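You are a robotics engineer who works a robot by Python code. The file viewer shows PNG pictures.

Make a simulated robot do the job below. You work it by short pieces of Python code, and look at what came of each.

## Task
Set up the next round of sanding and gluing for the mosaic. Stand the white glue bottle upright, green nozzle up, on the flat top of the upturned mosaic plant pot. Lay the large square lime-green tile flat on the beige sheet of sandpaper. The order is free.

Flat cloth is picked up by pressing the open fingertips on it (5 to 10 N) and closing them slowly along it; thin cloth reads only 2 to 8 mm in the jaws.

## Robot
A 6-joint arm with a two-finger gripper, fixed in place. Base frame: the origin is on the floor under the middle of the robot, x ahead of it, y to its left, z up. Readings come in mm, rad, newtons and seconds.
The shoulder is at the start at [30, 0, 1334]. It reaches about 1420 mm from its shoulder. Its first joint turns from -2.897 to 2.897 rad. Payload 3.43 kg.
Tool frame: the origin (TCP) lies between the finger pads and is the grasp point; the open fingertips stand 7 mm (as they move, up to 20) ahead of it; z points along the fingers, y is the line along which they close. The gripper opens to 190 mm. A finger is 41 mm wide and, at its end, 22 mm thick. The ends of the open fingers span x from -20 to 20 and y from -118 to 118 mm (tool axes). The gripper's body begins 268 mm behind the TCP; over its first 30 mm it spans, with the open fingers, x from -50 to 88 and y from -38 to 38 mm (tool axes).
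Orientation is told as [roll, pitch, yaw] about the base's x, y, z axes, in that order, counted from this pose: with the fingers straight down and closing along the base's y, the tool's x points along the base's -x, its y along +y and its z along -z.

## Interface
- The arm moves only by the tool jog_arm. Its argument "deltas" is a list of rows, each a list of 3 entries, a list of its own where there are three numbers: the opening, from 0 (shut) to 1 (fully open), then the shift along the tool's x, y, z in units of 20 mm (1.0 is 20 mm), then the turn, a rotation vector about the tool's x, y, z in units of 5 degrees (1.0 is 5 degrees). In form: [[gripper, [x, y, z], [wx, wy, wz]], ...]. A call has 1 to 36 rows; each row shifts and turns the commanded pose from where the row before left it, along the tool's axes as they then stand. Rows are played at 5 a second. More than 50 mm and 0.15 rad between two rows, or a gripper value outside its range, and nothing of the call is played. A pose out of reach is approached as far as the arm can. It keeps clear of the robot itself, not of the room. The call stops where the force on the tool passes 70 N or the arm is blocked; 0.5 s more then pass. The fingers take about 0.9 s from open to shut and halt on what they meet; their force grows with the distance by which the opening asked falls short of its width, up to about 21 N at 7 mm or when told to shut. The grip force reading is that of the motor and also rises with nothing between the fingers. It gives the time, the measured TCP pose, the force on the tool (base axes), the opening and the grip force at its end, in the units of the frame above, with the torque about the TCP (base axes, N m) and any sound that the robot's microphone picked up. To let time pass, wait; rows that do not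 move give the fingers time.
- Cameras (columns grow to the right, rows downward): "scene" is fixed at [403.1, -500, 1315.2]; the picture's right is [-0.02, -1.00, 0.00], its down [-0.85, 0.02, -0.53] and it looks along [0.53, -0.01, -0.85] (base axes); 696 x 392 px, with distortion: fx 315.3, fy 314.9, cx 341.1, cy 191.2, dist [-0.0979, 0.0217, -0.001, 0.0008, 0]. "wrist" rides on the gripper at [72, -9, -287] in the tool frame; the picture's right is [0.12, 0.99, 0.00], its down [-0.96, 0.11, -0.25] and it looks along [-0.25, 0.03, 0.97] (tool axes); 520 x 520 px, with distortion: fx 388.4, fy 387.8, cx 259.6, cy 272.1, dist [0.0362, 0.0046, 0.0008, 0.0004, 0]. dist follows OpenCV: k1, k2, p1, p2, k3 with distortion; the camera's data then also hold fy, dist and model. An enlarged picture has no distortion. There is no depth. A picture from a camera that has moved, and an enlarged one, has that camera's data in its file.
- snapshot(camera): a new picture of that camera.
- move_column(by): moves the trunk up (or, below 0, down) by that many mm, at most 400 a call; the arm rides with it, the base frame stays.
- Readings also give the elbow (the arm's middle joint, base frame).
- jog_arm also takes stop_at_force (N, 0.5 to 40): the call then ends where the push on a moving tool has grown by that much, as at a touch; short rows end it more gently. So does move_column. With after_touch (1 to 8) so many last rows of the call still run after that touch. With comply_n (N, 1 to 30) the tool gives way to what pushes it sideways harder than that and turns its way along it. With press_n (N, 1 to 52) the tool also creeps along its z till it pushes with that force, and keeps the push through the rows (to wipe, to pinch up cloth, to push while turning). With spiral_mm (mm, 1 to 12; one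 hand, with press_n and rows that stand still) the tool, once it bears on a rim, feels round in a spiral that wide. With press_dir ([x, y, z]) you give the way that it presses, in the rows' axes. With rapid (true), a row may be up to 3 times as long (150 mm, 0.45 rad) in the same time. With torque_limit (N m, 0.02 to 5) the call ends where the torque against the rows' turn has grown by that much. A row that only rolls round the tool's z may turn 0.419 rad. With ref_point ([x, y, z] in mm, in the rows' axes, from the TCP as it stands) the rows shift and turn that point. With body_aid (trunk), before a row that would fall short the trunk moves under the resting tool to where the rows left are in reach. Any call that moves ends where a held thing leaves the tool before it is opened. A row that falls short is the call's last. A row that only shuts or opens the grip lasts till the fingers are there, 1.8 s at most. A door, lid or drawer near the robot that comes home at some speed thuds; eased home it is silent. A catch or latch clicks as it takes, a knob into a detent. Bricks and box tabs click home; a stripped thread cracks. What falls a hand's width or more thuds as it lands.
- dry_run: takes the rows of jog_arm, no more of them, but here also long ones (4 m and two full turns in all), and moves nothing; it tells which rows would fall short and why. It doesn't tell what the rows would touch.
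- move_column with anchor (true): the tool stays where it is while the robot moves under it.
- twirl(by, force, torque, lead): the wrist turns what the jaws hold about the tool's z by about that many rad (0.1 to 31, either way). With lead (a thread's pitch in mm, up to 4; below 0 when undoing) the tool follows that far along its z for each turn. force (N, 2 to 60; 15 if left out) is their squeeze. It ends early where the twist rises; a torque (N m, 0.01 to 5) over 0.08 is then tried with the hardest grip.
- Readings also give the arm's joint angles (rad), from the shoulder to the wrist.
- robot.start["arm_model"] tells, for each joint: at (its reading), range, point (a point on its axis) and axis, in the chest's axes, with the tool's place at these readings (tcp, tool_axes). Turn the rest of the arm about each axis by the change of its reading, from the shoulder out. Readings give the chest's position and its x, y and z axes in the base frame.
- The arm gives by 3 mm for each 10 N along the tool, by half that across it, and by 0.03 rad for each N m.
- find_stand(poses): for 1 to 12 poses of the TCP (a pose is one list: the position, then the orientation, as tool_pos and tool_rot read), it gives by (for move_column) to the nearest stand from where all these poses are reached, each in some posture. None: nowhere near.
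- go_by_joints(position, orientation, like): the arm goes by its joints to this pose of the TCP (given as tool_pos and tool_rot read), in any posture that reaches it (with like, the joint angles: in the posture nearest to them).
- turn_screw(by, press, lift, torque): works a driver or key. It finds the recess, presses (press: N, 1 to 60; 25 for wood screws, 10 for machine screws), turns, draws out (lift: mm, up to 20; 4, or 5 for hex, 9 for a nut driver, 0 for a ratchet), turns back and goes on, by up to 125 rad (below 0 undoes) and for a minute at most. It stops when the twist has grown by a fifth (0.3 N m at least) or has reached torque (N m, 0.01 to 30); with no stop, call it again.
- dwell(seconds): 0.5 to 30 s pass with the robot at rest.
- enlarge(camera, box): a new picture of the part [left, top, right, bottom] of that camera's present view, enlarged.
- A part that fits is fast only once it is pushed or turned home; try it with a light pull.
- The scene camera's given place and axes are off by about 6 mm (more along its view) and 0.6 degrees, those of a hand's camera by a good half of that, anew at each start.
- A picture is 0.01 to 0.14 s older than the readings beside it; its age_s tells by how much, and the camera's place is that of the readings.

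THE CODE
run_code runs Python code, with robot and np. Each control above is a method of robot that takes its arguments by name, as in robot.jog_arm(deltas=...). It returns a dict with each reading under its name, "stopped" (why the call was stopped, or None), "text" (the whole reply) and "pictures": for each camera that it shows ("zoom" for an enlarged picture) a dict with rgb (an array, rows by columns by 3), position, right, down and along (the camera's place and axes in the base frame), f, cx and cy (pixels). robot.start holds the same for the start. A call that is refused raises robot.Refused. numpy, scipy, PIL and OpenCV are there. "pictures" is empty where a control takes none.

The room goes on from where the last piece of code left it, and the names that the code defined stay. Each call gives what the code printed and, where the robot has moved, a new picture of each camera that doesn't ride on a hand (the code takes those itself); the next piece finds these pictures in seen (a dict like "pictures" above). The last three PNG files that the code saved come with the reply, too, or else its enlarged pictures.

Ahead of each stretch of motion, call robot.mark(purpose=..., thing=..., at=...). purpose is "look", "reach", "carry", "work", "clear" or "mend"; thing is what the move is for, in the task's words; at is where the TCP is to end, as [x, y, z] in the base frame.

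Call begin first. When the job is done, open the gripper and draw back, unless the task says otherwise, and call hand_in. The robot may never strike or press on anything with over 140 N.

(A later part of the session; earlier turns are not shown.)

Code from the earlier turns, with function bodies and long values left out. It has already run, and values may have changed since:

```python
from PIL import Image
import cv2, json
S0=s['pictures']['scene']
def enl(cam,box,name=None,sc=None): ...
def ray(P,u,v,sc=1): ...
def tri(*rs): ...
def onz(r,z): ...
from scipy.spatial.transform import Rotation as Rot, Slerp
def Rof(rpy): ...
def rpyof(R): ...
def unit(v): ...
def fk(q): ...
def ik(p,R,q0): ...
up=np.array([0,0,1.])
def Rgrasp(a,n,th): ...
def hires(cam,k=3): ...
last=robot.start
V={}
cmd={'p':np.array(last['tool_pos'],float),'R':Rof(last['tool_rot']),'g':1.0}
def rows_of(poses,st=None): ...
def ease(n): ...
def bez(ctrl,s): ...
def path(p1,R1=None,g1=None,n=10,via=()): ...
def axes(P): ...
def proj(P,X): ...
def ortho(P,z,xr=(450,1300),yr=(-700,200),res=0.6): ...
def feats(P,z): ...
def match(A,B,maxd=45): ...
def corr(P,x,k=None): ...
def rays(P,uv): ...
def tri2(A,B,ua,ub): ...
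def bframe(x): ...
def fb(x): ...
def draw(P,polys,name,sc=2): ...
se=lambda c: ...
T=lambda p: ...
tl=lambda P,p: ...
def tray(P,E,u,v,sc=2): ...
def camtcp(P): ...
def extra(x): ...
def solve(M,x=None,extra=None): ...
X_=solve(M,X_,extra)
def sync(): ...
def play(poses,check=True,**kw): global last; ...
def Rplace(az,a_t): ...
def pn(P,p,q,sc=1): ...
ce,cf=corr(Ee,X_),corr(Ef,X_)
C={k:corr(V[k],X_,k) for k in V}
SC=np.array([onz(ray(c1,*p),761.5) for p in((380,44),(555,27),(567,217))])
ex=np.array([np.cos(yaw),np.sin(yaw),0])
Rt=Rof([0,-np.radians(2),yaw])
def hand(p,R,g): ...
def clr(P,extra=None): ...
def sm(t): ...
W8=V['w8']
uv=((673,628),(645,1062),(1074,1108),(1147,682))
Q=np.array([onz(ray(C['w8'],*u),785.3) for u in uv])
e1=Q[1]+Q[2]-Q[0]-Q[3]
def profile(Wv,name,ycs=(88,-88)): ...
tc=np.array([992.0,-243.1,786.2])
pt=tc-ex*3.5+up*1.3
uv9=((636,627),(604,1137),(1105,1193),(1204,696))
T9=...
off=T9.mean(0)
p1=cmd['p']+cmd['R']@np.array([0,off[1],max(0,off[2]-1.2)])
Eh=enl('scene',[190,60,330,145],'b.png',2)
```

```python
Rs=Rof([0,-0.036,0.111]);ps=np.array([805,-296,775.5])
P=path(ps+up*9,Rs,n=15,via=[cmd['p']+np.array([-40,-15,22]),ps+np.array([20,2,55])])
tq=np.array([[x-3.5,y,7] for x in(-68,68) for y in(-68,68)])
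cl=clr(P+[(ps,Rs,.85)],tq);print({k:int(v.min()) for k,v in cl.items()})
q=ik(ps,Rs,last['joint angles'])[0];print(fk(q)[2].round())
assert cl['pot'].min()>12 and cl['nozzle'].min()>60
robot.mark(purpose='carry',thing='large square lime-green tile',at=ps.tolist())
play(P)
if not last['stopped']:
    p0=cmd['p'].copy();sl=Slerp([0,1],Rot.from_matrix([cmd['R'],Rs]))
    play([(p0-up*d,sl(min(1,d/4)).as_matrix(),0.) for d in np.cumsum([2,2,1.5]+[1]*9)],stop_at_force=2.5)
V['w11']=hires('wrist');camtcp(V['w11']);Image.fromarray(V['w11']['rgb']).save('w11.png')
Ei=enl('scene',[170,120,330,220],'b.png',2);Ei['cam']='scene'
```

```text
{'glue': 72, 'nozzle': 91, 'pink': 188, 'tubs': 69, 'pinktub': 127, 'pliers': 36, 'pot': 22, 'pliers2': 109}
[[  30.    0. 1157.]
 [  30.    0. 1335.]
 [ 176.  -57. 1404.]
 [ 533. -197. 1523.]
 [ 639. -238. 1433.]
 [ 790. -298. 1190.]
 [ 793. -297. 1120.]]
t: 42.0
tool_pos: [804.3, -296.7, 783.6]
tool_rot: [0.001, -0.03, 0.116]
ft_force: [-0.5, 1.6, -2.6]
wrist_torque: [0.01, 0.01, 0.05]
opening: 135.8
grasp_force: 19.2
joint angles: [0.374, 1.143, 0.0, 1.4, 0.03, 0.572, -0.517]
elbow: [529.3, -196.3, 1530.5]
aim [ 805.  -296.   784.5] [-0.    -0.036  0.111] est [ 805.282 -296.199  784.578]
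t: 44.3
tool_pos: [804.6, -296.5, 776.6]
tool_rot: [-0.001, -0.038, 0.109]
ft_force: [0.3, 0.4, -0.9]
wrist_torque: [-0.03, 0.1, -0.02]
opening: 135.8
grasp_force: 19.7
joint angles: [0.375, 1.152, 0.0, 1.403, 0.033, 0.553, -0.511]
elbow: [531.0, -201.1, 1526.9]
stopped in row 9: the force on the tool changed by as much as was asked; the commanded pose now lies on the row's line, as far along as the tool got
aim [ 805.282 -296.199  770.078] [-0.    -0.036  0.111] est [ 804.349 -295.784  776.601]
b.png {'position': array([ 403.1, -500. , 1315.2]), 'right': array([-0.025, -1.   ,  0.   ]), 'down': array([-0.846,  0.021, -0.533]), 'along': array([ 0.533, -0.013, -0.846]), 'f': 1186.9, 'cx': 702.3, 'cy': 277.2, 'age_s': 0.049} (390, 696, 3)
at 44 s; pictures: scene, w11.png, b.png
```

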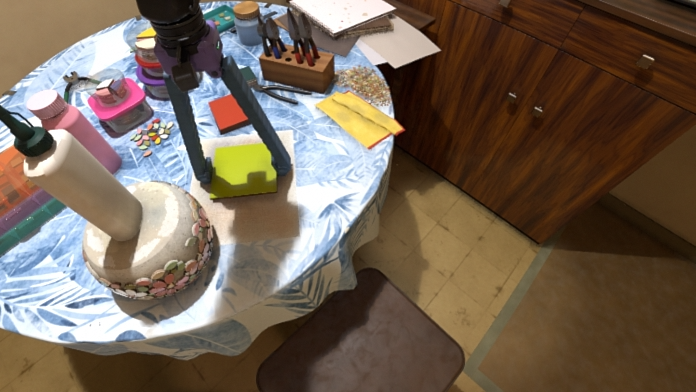

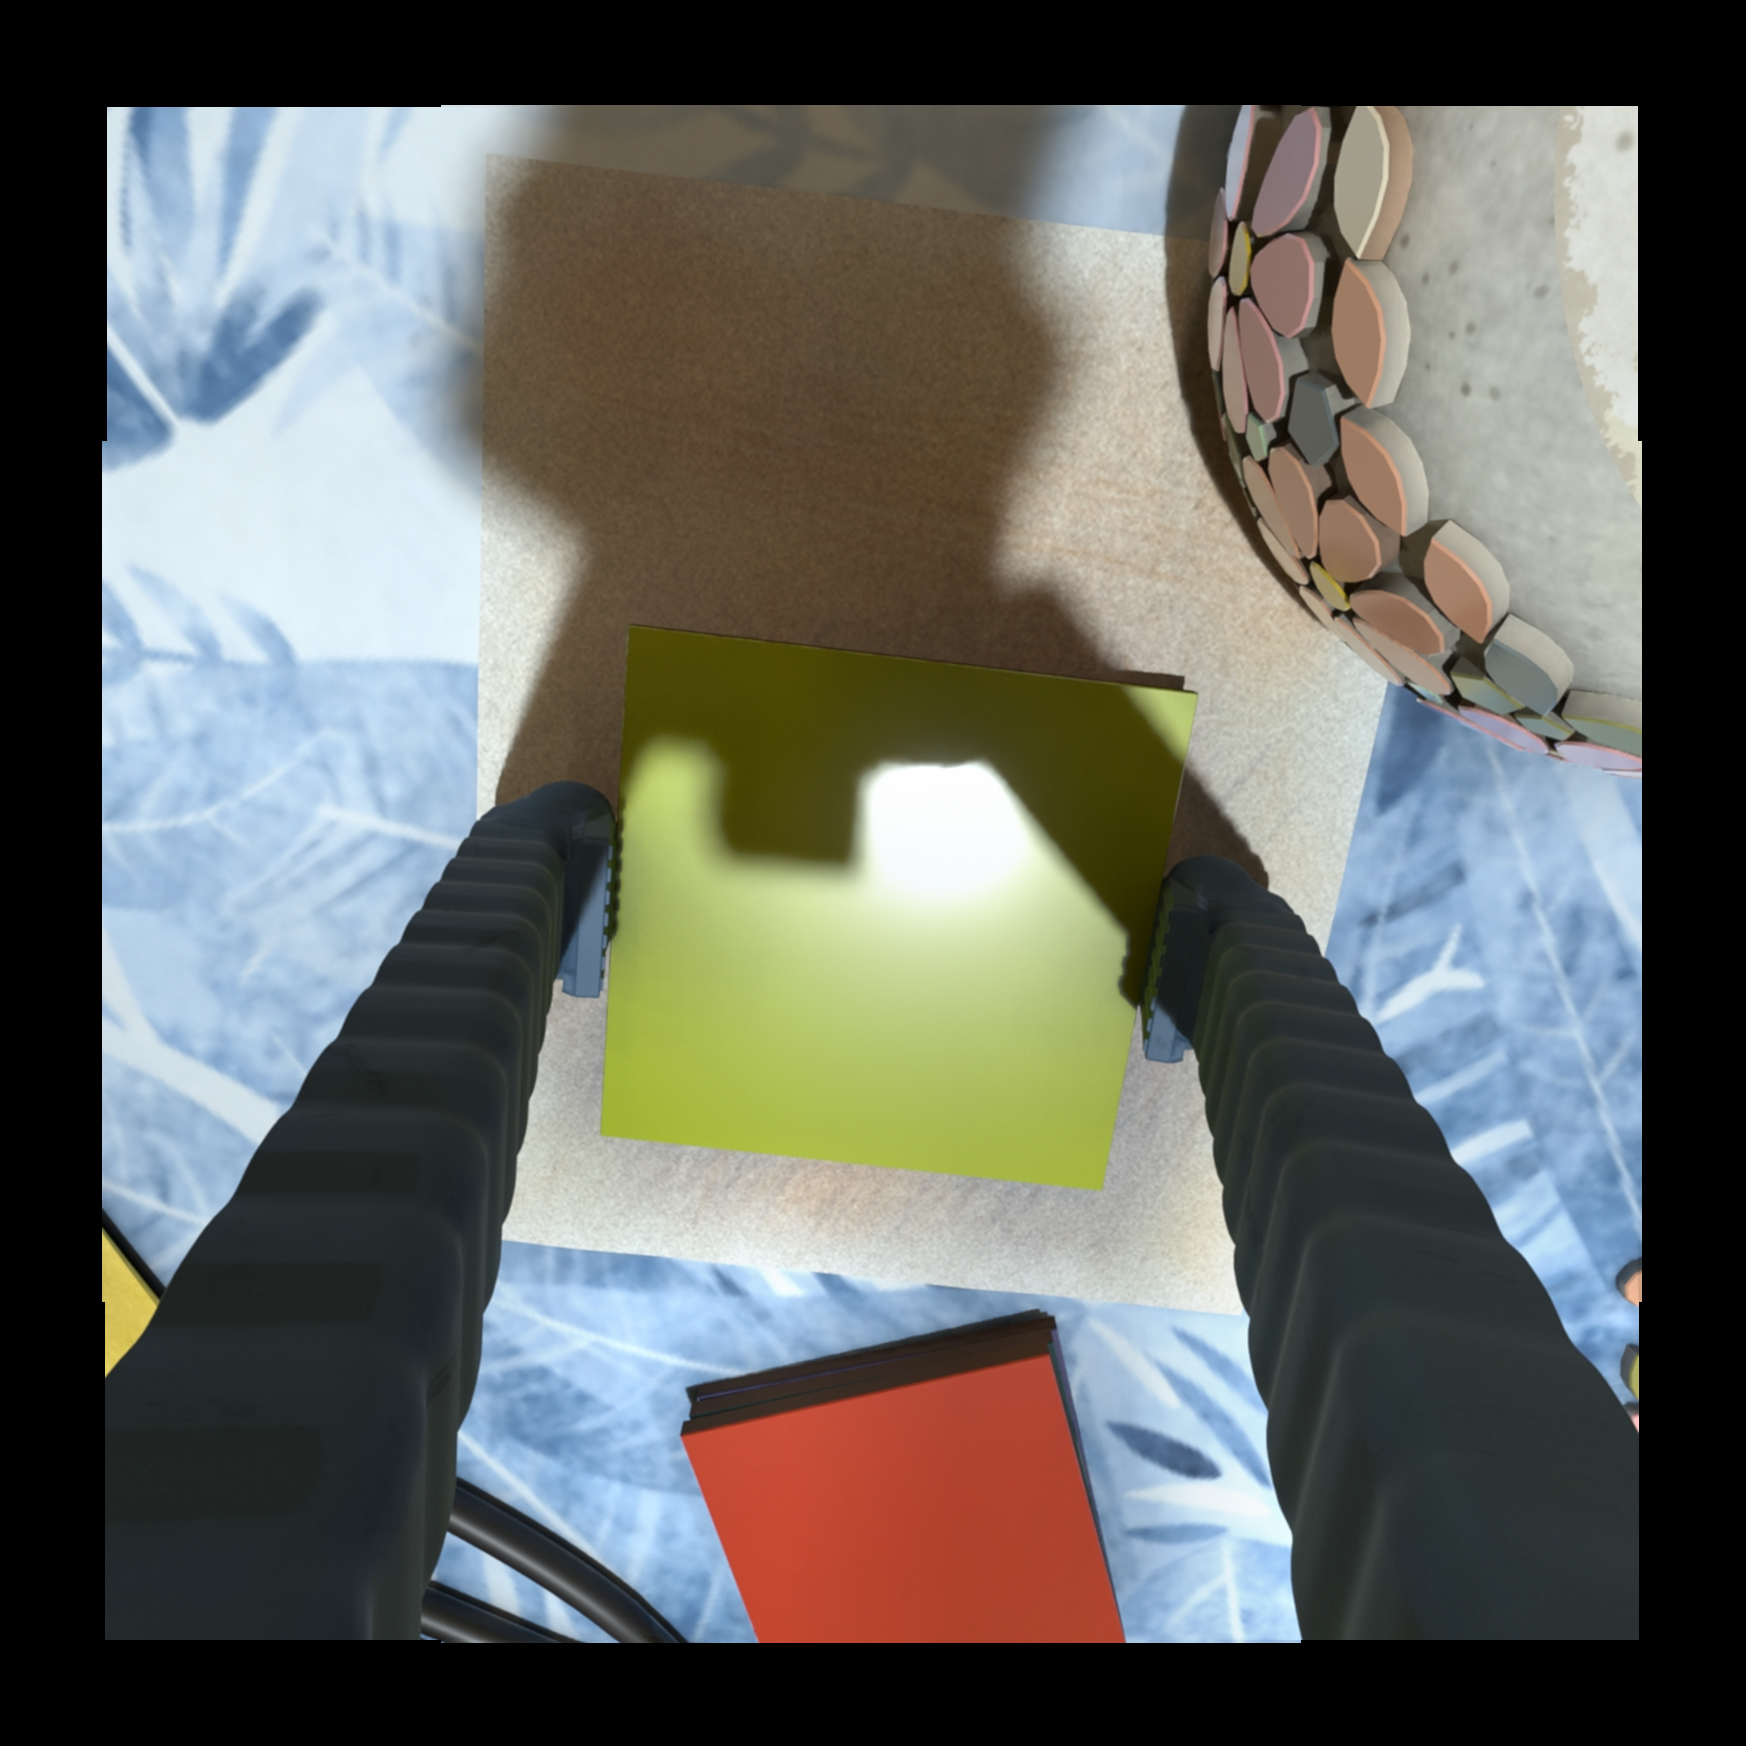

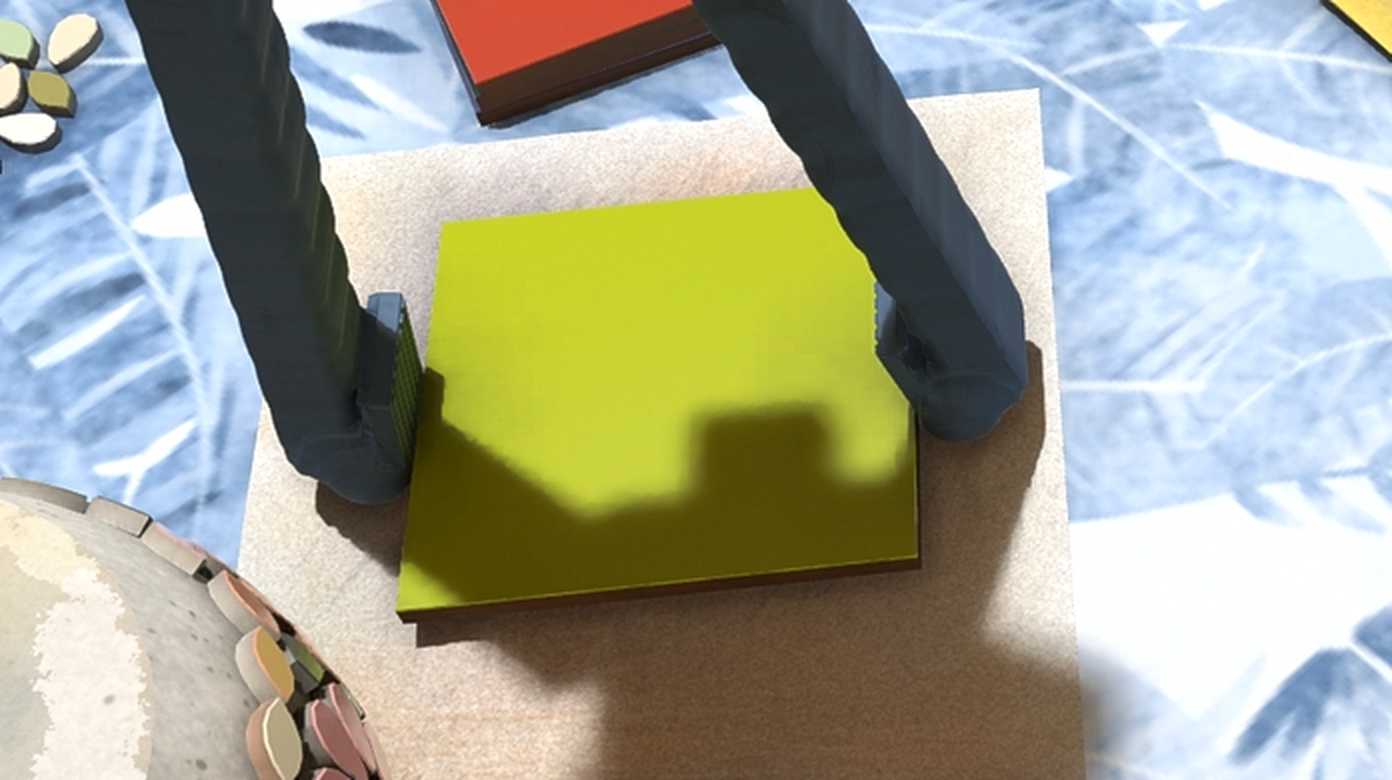

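```python
pend=cmd['p']+np.array([10,-45,150])
robot.mark(purpose='clear',thing='large square lime-green tile',at=pend.tolist())
play([(cmd['p'],cmd['R'],g/190) for g in(131,135,139,150)],check=False)
P=path(pend,g1=1.0,n=10,via=[cmd['p']+up*80])
print({k:int(v.min()) for k,v in clr(P).items()})
play(P)
V['w12']=hires('wrist');camtcp(V['w12']);Image.fromarray(V['w12']['rgb']).save('w12.png')
V['s3']=hires('scene',4)
Ej=enl('scene',[0,80,330,310],'b.png',2);Ej['cam']='scene'
A=V['s1']['rgb'];B=V['s3']['rgb'];Image.fromarray(((A.astype(int)+B)//2).astype(np.uint8)[:1500,:2000]).resize((1333,1000)).save('c.png')
```

```text
t: 45.8
tool_pos: [804.8, -296.7, 776.5]
tool_rot: [-0.001, -0.038, 0.109]
ft_force: [-0.2, -0.1, 0.4]
mean force: [0.03, 0.26, 0.0]
wrist_torque: [0.01, -0.01, -0.02]
opening: 149.6
grasp_force: 0.1
joint angles: [0.375, 1.154, 0.0, 1.4, 0.031, 0.555, -0.51]
elbow: [531.0, -201.1, 1526.9]
aim [ 804.349 -295.784  776.601] [ 0.    -0.038  0.109] est [ 804.85  -295.823  776.365]
{'glue': 71, 'nozzle': 90, 'pink': 192, 'tubs': 254, 'pinktub': 221, 'pliers': 256, 'pot': 45, 'pliers2': 202}
t: 48.3
tool_pos: [813.2, -342.3, 925.5]
tool_rot: [0.003, -0.04, 0.109]
ft_force: [0.2, -0.4, -0.1]
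wrist_torque: [0.01, -0.02, -0.01]
opening: 188.6
grasp_force: 0.0
joint angles: [0.424, 0.99, 0.0, 1.356, 0.031, 0.761, -0.555]
elbow: [490.5, -205.3, 1612.1]
aim [ 814.349 -340.784  926.601] [-0.001 -0.038  0.109] est [ 813.324 -342.039  925.886]
b.png {'position': array([ 403.1, -500. , 1315.2]), 'right': array([-0.025, -1.   ,  0.   ]), 'down': array([-0.846,  0.021, -0.533]), 'along': array([ 0.533, -0.013, -0.846]), 'f': 477.9, 'cx': 619.3, 'cy': 187.1, 'age_s': 0.053} (390, 696, 3)
at 48 s; pictures: scene, w12.png, b.png, c.png
```

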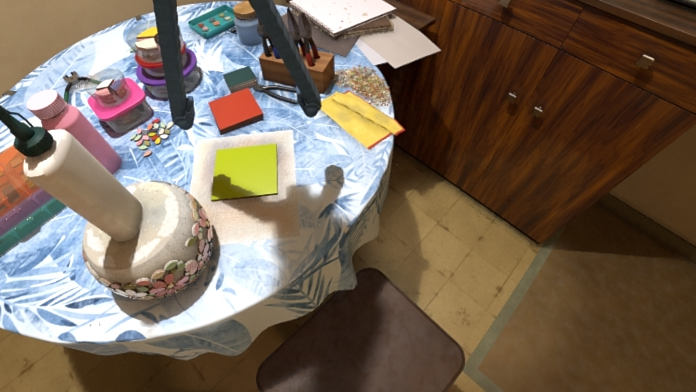

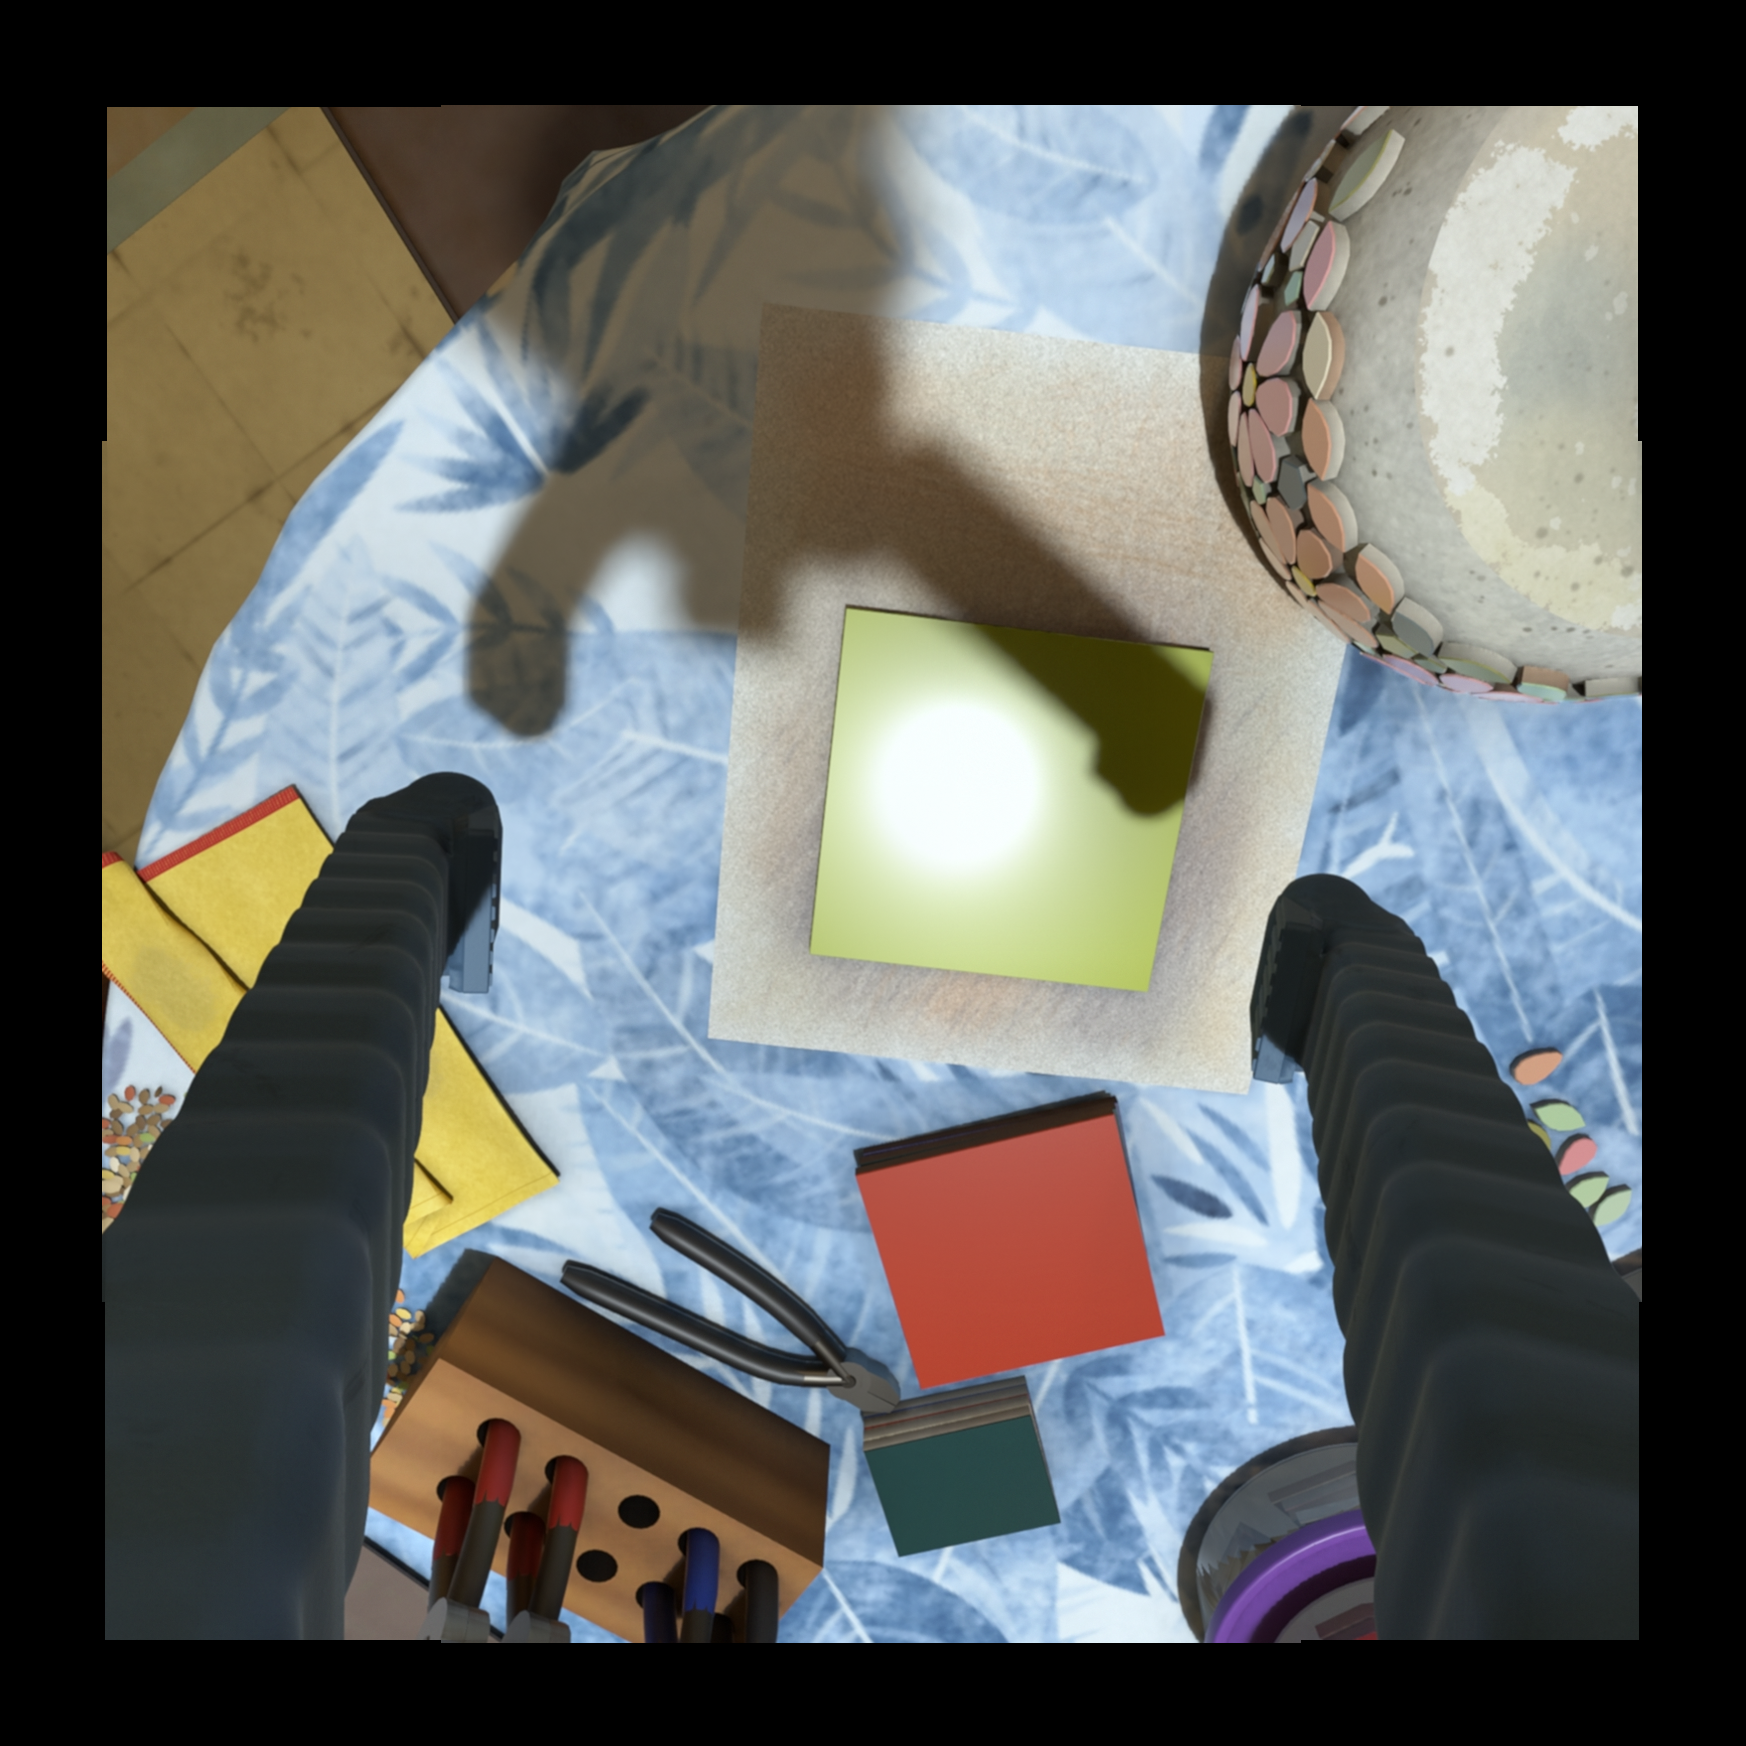

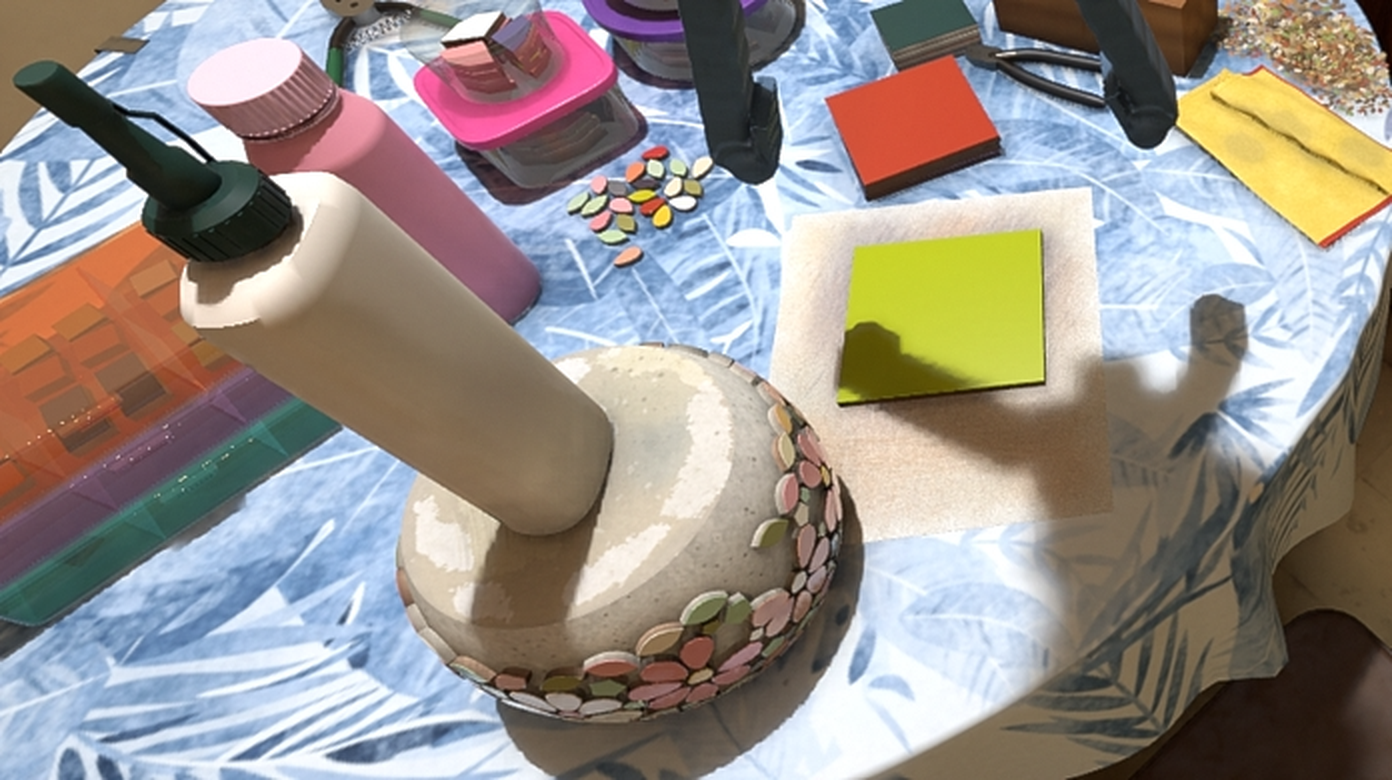

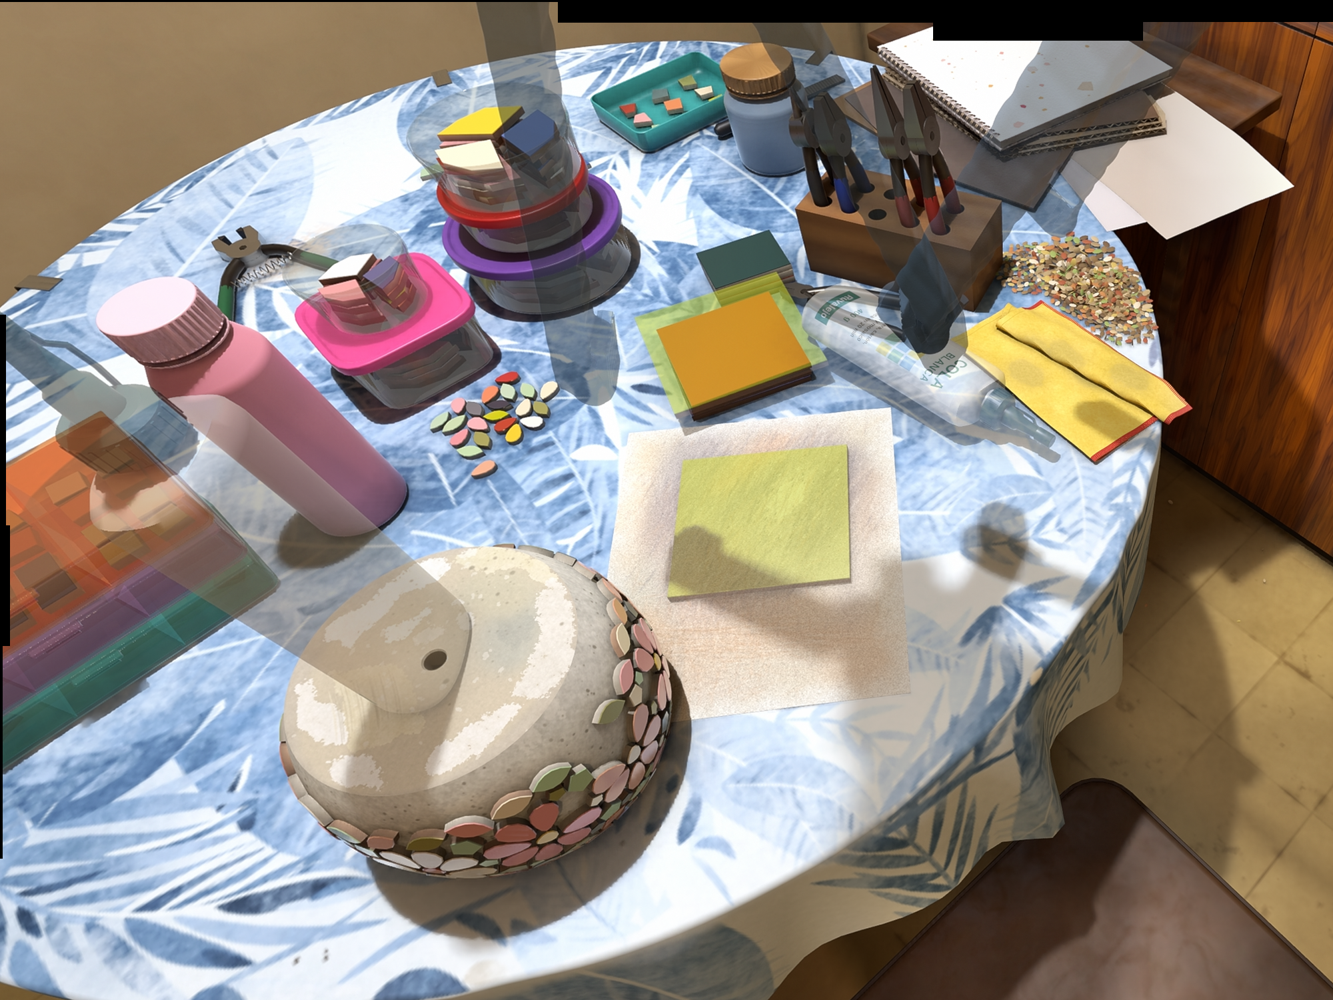

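Request:
hand_in()

```text
Handed in.
```

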